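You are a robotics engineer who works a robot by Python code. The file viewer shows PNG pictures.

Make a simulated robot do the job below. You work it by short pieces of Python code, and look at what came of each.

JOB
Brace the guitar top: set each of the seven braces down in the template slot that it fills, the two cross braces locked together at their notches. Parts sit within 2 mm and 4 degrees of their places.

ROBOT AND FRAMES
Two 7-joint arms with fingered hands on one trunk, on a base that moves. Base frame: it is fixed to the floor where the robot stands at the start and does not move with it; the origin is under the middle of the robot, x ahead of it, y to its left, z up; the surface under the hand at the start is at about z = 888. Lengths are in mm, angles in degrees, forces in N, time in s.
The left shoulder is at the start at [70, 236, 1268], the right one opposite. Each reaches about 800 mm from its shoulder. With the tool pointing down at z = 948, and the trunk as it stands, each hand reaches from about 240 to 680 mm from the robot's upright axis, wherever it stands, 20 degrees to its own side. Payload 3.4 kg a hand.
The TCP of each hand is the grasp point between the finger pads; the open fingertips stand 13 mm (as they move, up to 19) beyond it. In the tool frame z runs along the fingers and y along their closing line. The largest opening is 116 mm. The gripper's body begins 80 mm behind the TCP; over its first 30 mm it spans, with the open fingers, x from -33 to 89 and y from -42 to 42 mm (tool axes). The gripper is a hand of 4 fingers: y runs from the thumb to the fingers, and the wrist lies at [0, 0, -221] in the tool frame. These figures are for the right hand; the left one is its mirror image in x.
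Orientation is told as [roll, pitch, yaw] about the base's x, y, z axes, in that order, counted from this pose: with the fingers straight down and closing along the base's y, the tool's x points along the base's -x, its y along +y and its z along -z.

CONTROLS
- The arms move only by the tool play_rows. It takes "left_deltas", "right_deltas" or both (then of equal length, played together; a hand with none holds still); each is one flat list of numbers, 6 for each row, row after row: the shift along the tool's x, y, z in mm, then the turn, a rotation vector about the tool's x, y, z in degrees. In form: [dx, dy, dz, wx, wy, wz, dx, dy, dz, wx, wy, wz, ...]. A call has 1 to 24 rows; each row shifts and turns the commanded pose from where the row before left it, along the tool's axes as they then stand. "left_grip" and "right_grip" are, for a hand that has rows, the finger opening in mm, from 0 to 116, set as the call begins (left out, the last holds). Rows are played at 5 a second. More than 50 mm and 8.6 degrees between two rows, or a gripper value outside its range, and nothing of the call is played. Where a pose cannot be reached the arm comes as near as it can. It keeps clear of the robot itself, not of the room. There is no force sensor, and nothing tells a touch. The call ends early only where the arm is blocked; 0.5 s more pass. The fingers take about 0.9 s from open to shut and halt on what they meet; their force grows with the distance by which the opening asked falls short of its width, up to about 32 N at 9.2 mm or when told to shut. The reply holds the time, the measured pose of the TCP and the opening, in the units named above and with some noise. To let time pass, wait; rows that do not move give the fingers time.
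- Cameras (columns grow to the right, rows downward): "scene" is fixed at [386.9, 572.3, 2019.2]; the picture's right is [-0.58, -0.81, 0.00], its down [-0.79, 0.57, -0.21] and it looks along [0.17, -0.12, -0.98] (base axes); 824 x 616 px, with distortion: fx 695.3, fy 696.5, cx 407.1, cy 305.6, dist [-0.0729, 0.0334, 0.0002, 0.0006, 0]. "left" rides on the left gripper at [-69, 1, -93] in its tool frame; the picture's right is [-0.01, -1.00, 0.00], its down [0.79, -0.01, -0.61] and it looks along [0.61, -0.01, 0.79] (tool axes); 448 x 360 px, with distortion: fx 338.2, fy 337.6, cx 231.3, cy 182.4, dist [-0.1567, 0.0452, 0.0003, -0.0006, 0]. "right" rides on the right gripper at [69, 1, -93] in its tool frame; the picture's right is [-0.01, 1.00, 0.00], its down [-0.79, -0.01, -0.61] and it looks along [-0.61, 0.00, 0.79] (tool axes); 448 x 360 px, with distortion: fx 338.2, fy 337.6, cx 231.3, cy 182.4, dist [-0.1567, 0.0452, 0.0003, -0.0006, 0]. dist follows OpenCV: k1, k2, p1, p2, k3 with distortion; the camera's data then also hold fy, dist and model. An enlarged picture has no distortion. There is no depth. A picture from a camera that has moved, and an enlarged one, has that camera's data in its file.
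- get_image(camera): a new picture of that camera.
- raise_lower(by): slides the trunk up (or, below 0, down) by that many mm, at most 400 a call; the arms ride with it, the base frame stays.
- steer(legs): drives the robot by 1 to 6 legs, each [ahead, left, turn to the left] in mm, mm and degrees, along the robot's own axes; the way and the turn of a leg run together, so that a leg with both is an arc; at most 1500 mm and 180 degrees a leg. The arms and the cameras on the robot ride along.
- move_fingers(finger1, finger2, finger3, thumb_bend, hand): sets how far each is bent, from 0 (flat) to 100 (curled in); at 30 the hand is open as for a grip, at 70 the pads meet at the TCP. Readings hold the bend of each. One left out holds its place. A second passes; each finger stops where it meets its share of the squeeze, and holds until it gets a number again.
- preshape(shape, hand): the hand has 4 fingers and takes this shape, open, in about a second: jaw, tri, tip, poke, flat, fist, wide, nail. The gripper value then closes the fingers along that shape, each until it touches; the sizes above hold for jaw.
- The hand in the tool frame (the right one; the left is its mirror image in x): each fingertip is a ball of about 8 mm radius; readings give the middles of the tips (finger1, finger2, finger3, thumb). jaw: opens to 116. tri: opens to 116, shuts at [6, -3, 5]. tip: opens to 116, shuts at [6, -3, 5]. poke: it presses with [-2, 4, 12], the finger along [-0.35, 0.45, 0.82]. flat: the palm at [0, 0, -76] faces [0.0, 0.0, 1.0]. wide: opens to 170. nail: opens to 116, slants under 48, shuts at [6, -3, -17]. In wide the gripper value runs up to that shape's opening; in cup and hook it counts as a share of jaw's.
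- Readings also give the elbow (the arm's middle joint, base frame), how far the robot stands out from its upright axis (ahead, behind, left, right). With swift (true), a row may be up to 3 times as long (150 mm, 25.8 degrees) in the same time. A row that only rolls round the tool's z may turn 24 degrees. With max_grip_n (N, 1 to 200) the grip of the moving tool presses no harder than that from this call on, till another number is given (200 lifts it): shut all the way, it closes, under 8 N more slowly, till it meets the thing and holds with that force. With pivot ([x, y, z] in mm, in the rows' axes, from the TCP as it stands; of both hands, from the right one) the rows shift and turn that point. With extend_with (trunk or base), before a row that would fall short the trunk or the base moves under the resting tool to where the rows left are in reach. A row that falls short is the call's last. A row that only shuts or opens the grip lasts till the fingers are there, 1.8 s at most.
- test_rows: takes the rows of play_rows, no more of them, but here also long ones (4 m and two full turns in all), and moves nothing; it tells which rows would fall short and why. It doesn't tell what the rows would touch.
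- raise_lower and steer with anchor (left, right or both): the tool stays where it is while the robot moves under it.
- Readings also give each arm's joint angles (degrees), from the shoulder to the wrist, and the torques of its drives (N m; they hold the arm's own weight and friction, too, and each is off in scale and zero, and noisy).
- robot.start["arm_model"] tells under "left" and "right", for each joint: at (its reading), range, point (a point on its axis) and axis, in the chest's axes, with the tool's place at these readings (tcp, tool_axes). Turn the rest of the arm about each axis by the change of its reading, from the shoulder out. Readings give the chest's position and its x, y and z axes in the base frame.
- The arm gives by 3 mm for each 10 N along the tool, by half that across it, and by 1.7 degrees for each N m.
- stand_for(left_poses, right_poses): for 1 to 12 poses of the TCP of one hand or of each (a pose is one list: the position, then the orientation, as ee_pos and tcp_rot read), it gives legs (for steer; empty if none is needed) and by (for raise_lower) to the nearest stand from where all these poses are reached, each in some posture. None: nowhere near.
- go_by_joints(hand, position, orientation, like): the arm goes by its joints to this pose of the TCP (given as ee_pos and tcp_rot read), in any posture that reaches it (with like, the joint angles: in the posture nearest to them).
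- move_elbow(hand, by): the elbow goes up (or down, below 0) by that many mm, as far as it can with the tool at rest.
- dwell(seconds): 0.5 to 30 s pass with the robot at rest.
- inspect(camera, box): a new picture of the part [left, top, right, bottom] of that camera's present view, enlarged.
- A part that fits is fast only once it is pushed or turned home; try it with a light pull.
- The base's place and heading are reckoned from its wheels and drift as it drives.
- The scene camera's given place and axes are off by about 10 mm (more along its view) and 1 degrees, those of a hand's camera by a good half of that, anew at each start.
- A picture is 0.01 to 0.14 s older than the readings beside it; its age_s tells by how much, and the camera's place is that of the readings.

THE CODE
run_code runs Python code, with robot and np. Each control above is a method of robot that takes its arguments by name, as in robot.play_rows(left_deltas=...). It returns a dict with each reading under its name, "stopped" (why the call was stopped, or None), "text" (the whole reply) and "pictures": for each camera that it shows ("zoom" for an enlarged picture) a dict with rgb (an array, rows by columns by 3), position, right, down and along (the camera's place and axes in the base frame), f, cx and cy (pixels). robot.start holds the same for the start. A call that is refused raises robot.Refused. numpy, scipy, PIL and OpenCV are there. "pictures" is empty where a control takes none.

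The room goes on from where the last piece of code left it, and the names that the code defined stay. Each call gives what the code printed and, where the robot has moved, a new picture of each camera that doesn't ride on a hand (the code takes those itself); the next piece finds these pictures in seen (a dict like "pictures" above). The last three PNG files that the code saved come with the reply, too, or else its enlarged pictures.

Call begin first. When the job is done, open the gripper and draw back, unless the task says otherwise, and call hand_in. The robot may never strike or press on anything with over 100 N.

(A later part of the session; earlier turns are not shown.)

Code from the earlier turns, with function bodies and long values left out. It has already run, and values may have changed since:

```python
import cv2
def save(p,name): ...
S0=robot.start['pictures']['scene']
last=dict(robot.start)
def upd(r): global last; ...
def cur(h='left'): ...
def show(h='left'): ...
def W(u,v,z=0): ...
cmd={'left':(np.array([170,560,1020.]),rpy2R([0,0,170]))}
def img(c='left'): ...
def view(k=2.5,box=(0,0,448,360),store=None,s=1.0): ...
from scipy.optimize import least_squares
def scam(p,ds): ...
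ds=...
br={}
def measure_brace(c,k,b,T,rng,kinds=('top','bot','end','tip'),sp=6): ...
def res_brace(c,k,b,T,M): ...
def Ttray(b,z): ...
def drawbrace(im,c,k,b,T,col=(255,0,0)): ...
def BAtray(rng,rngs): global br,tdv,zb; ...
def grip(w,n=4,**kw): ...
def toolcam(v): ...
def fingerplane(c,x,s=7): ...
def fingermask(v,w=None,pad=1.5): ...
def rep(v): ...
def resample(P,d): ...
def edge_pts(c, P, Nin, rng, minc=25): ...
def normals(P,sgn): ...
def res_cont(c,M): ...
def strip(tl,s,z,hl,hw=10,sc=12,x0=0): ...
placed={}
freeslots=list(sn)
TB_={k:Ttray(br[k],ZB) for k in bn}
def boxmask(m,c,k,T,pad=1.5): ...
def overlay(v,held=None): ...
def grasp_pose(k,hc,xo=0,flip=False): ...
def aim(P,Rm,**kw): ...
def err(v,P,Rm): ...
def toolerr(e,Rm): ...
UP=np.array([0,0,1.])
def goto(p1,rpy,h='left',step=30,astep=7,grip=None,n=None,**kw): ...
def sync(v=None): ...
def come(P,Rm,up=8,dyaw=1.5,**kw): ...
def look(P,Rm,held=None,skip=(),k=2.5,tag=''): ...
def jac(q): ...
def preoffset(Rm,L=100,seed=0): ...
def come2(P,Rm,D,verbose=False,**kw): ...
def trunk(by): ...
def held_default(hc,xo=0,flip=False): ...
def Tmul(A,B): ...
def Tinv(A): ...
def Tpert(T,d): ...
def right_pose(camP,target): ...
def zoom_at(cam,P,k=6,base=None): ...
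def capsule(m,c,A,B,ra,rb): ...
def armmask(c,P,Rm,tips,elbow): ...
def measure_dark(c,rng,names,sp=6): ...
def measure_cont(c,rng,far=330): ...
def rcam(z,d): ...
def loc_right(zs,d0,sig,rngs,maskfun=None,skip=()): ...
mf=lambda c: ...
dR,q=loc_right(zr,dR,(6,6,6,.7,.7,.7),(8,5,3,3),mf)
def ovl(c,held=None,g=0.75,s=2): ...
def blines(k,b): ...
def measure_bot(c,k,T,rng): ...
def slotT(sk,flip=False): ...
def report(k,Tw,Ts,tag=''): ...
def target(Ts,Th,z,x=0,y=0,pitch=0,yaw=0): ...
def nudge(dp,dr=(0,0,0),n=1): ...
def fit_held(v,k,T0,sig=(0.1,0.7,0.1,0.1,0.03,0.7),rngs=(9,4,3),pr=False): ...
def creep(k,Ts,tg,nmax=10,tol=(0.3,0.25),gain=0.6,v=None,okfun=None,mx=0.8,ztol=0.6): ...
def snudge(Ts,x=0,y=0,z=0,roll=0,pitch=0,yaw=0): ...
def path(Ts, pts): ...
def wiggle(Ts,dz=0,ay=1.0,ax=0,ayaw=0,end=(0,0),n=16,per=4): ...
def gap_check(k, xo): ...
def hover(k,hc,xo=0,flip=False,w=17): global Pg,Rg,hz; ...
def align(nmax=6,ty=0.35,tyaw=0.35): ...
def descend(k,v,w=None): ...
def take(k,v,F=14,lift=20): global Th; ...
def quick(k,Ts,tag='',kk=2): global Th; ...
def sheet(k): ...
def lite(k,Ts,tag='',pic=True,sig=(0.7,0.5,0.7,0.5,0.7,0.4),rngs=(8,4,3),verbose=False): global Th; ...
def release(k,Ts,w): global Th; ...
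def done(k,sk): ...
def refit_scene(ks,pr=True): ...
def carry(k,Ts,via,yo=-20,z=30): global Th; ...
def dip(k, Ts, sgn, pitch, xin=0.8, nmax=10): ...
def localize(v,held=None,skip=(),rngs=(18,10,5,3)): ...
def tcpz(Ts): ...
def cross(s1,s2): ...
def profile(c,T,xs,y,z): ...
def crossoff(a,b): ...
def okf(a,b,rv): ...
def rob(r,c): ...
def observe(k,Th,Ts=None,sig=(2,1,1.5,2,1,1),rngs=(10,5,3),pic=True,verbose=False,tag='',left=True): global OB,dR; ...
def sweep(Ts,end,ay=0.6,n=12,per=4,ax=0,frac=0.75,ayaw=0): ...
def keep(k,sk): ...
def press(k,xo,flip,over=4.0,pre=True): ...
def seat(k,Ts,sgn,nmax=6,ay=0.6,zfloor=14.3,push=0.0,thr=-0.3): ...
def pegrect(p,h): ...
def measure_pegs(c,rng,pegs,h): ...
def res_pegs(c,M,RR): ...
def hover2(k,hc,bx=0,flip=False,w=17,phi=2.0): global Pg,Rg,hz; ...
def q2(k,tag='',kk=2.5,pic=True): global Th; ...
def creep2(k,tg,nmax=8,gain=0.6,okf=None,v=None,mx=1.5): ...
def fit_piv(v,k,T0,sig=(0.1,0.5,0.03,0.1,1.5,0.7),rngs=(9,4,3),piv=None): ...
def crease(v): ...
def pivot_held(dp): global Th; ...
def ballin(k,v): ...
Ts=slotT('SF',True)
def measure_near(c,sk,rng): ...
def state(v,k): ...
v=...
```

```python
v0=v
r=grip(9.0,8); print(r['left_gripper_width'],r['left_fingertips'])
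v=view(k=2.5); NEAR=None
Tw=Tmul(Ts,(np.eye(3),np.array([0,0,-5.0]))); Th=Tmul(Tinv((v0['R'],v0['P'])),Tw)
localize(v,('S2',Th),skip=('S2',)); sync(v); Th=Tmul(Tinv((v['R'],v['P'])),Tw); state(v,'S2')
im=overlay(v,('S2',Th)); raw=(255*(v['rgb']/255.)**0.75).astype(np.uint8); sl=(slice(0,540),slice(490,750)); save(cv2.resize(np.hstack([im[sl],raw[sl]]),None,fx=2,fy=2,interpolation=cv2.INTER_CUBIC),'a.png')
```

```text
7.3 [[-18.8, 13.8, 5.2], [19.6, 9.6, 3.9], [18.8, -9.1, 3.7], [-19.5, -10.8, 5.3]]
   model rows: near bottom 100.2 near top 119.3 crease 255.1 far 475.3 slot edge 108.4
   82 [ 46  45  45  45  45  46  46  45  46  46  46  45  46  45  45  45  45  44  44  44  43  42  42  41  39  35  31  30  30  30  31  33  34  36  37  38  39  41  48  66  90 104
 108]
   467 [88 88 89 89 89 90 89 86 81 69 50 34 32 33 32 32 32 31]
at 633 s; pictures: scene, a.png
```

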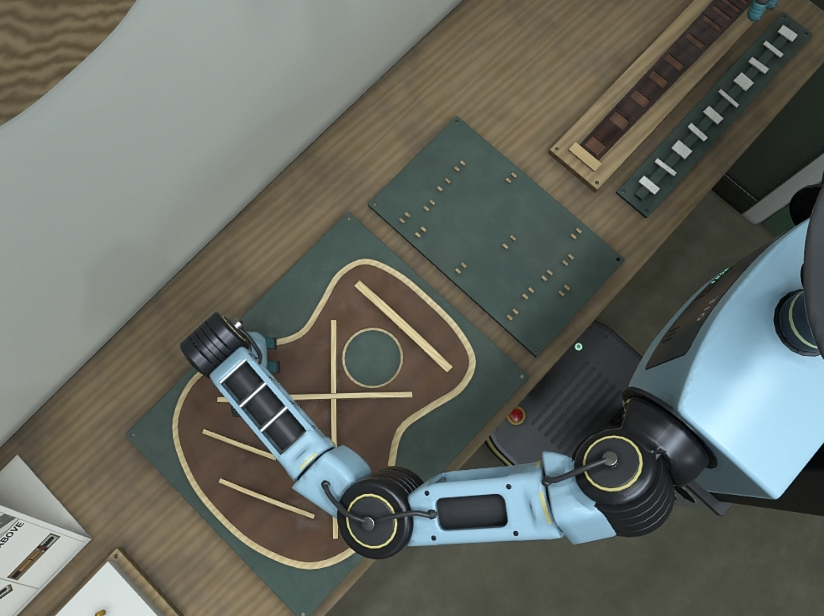

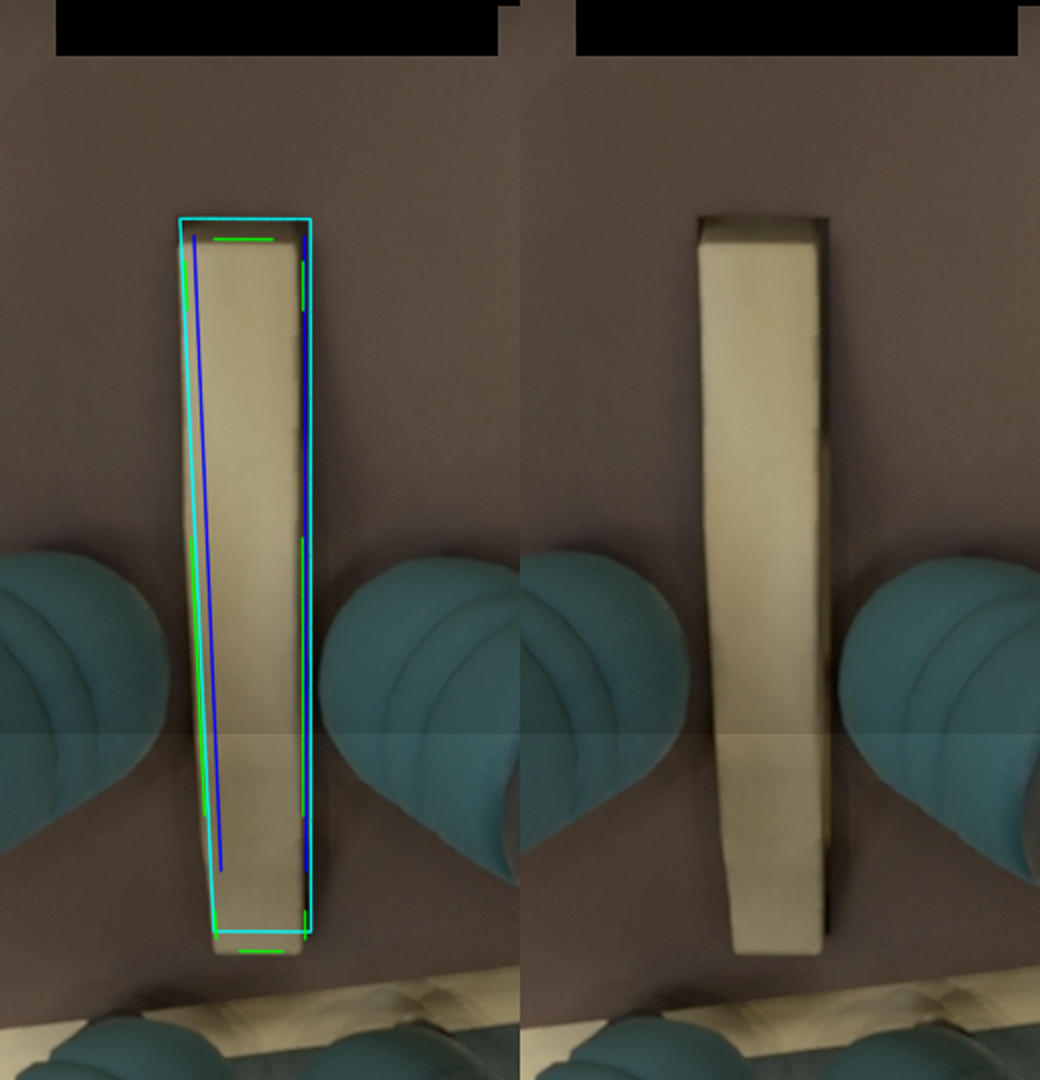

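```python
TB_['S2']=Tw; freeslots.remove('SF'); placed['S2']='SF'
grip(16,4); p,Rm=cmd['left']; goto(p+UP*15,Rm,step=4); goto(p+UP*90,Rm,step=15); sync()
goto([560,720,1040],[0,0,100],step=25,astep=6,grip=60); sync()
goto([330,800,1080],[0,0,60],step=30,astep=6); sync(); show()
refit_scene(list(placed))
z=robot.inspect(camera='scene',box=[150,240,500,590])['pictures']['zoom']; save(z['rgb'],'a.png')
```

```text
left [329.6, 801.9, 1080.6] [-0.1, 0.0, 59.8] w 59.3 j [53.3, 124.8, -68.1, 102.8, -72.2, 76.7, -61.2] elbow [88.0, 627.5, 1359.7] t 641.3
TA shift [ 0. -0.  0.] 136 0.05600000000000001
    x -0.14 | y ends 0.27 0.40 | z over rim ends -5.05 -4.65 | roll 0.23 pitch -0.11 yaw 0.04
X1 shift [ 0. -0. -0.] 175 0.128
    x 0.23 | y ends -0.21 0.24 | z over rim ends -5.00 -5.00 | roll 0.00 pitch 0.00 yaw 0.07
WD shift [-0.01 -0.02  0.01] 133 0.20800000000000002
    x -0.48 | y ends 0.38 0.37 | z over rim ends -5.00 -5.00 | roll 0.00 pitch 0.00 yaw -0.00
X2 shift [ 0.1  -0.01 -0.01] 236 0.1
    x -0.11 | y ends 0.15 0.23 | z over rim ends -5.00 -5.00 | roll 0.00 pitch 0.00 yaw 0.01
TB shift [0.14 0.09 0.12] 110 0.15600000000000003
    x -0.18 | y ends -0.09 0.07 | z over rim ends -5.00 -5.00 | roll 0.00 pitch 0.00 yaw 0.06
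S1 shift [ 0.01 -0.02  0.02] 30 0.11599999999999999
    x 0.34 | y ends 0.19 0.13 | z over rim ends -5.00 -5.00 | roll 0.00 pitch 0.00 yaw -0.07
S2 shift [-0.26  0.2   0.13] 30 0.264
    x 0.26 | y ends -0.14 -0.26 | z over rim ends -5.00 -5.00 | roll -0.00 pitch -0.00 yaw -179.87
at 641 s; pictures: scene, a.png
```

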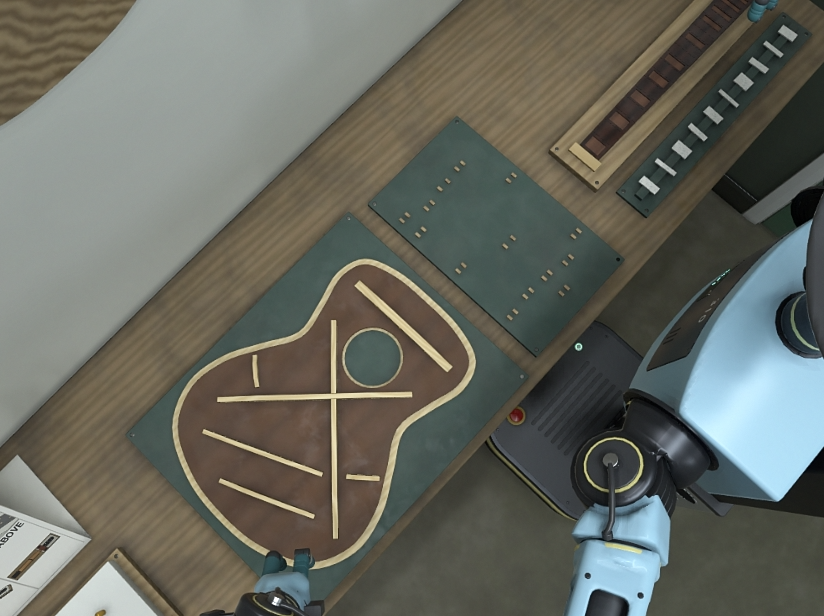

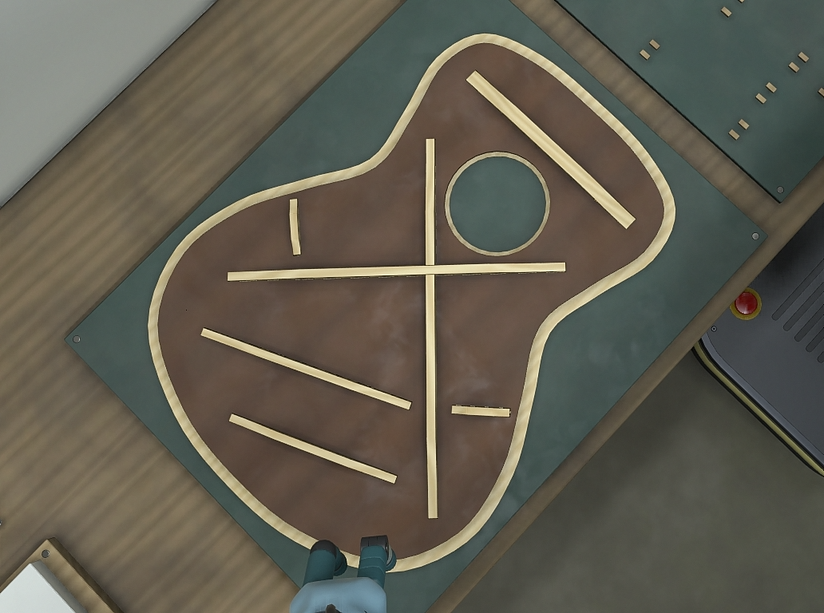

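```python
Pl,Rl=cur(); tips=np.array(last['left_fingertips'])
Rb=rcam(img('right'),dR); S1c=scam(S0,ds)
zw=[zoom_at('right',W(640,v_,905),3,Rb) for v_ in(420,600)]
def mf(c): return armmask(c,Pl,Rl,tips,last['left_elbow'])
outs=[]
for k in ['X1','X2','WD','TA','TB','S1','S2']:
    T=TB_[k]; L_=br[k][3]; xs=[0] if L_<80 else ([-L_/2+30,L_/2-30] if L_<250 else [-L_/2+35,0,L_/2-35]); pts=[T[0]@[x,0,8]+T[1] for x in xs]
    zs=[scam(zoom_at('scene',P,6,S1c),ds) for P in pts]; zr0=[zoom_at('right',P,6,Rb) for P in pts]
    d,q=loc_right(zr0+zw,dR,(1.2,1.2,1.2,.12,.12,.12),(6,3,2),mf,skip=tuple(TB_) if False else (k,)); zr=[rcam(z,d) for z in zr0]
    for c in zs+zr: c['mask']=mf(c)
    for c in zr:
        for kk in TB_:
            if kk!=k and (TB_[kk][1]-T[1])@c['along']<40: boxmask(c['mask'],c,kk,TB_[kk],0.3)
    x=np.zeros(6)
    for rng in(5,4,3):
        A=[(c,measure_brace(c,k,br[k],Tpert(T,x),rng,kinds=('top','end','tip'),sp=2),0.4) for c in zs]+[(c,measure_brace(c,k,br[k],Tpert(T,x),rng,kinds=('top','end','tip'),sp=2),0.6) for c in zr]
        s=least_squares(lambda x:np.r_[rob(np.concatenate([res_brace(c,k,br[k],Tpert(T,x),M)/sg for c,M,sg in A]),2),x/np.array([1,1,3,1,1.5,1])],x); x=s.x
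    Tsk=slotT(placed[k]); 
    if (Tsk[0][:,0]@T[0][:,0])<0: Tsk=slotT(placed[k],True)
    report(k,Tpert(T,x),Tsk,'%s n_right %d'%(k,sum(len(m[1]) for c,M,sg in A[len(zs):] for m in M)))
    if k in('S1','S2'): outs.append(zr[0]['rgb'][::-1,::-1])
    if k=='X1': outs.append(zoom_at('right',np.array([537,625,915.]),6,Rb)['rgb'][::-1,::-1])
save(np.hstack(outs),'a.png')
z=zoom_at('right',np.array([530,650,910.]),2,Rb); save(cv2.resize(z['rgb'][::-1,::-1],None,fx=2,fy=2,interpolation=cv2.INTER_CUBIC),'b.png')
```

```text
X1 n_right 358 x 0.25 | y ends -0.15 0.32 | z over rim ends -4.75 -4.96 | roll 0.32 pitch 0.03 yaw 0.08
X2 n_right 369 x -0.06 | y ends 0.05 0.15 | z over rim ends -4.80 -5.02 | roll -0.31 pitch 0.04 yaw 0.02
WD n_right 129 x -0.49 | y ends 0.46 0.50 | z over rim ends -5.01 -4.66 | roll 0.32 pitch -0.10 yaw 0.01
TA n_right 198 x -0.21 | y ends 0.31 0.46 | z over rim ends -4.87 -4.85 | roll 0.43 pitch -0.01 yaw 0.04
TB n_right 167 x -0.25 | y ends 0.00 0.16 | z over rim ends -4.85 -4.75 | roll 0.50 pitch -0.03 yaw 0.06
S1 n_right 36 x 0.33 | y ends 0.27 0.19 | z over rim ends -4.87 -4.74 | roll 0.29 pitch -0.14 yaw -0.09
S2 n_right 38 x -0.23 | y ends 0.15 0.31 | z over rim ends -4.87 -4.75 | roll -0.05 pitch -0.13 yaw 0.18
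at 641 s; pictures: a.png, b.png
```

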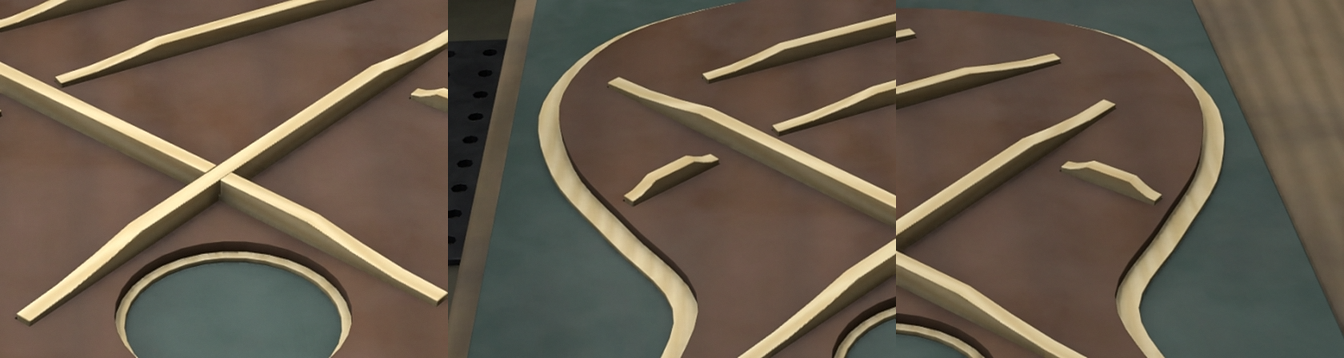

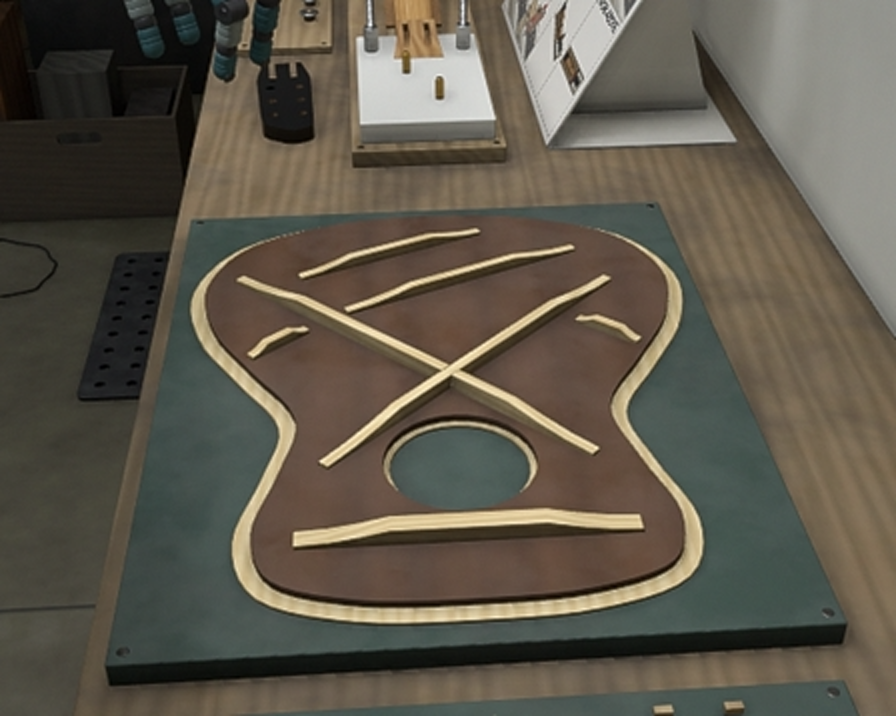

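```python
goto([320,790,1130],[0,0,60],step=20,grip=90); sync()
r=upd(robot.dwell(seconds=2)); show(); show('right')
refit_scene(list(placed))
save(cv2.resize(img('right')['rgb'][::-1,::-1],None,fx=2,fy=2),'a.png')
```

```text
left [320.5, 790.3, 1127.3] [0.1, 0.1, 59.9] w 89.9 j [55.5, 128.8, -62.4, 104.8, -70.1, 84.3, -60.7] elbow [71.7, 613.4, 1371.4] t 644.3
right [620.3, -18.3, 1358.2] [-0.3, -18.2, 97.9] w 116.2 j [126.1, 63.1, -78.9, 96.7, -50.3, 115.0, 55.0] elbow [479.3, -262.6, 1365.7] t 644.3
TA shift [-0.  0. -0.] 136 0.05600000000000001
    x -0.14 | y ends 0.27 0.40 | z over rim ends -5.05 -4.65 | roll 0.23 pitch -0.11 yaw 0.04
X1 shift [ 0.  0. -0.] 175 0.132
    x 0.23 | y ends -0.20 0.24 | z over rim ends -5.00 -5.00 | roll 0.00 pitch 0.00 yaw 0.07
WD shift [-0.  0.  0.] 133 0.20800000000000002
    x -0.48 | y ends 0.38 0.37 | z over rim ends -5.00 -5.00 | roll 0.00 pitch 0.00 yaw -0.00
X2 shift [ 0. -0.  0.] 236 0.09200000000000001
    x -0.11 | y ends 0.15 0.23 | z over rim ends -5.00 -5.00 | roll 0.00 pitch 0.00 yaw 0.01
TB shift [ 0. -0.  0.] 110 0.16000000000000003
    x -0.18 | y ends -0.09 0.07 | z over rim ends -5.00 -5.00 | roll 0.00 pitch 0.00 yaw 0.06
S1 shift [-0.    0.02 -0.01] 30 0.11599999999999999
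    x 0.34 | y ends 0.21 0.14 | z over rim ends -5.00 -5.00 | roll 0.00 pitch 0.00 yaw -0.08
S2 shift [ 0.  0. -0.] 30 0.268
    x 0.26 | y ends -0.14 -0.26 | z over rim ends -5.00 -5.00 | roll -0.00 pitch -0.00 yaw -179.87
at 644 s; pictures: scene, a.png
```

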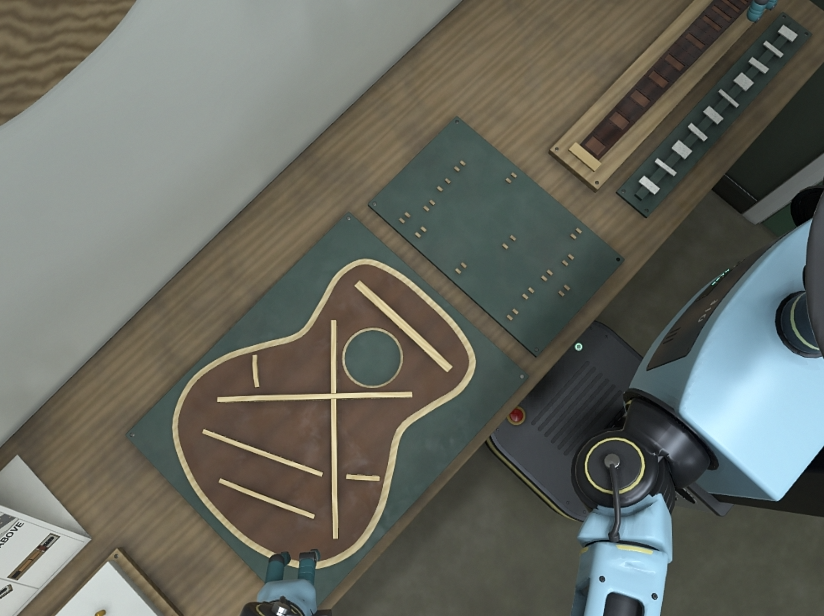

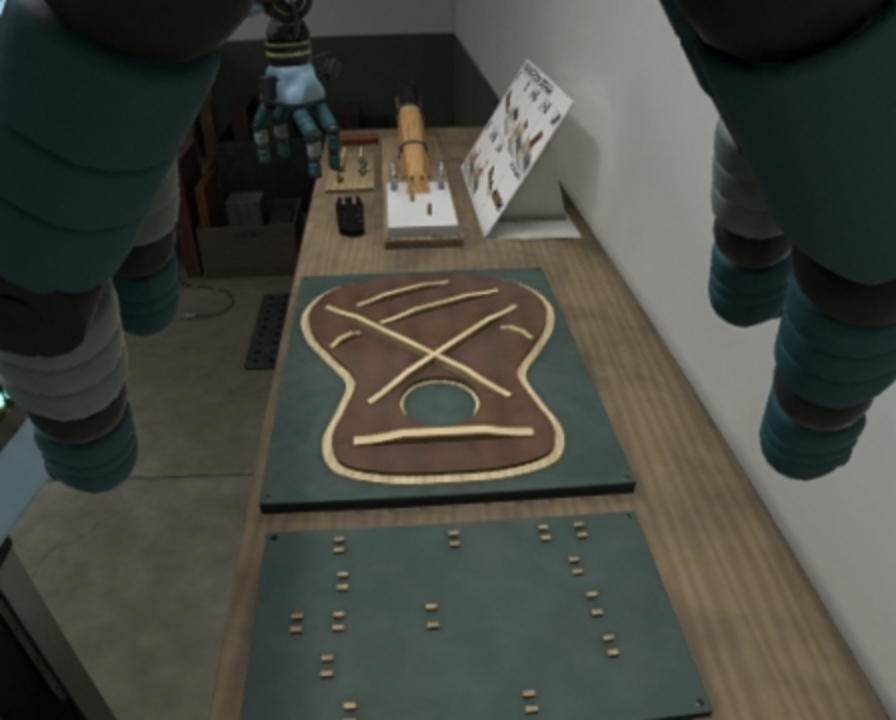

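Request:
hand_in()

```text
Handed in.
```

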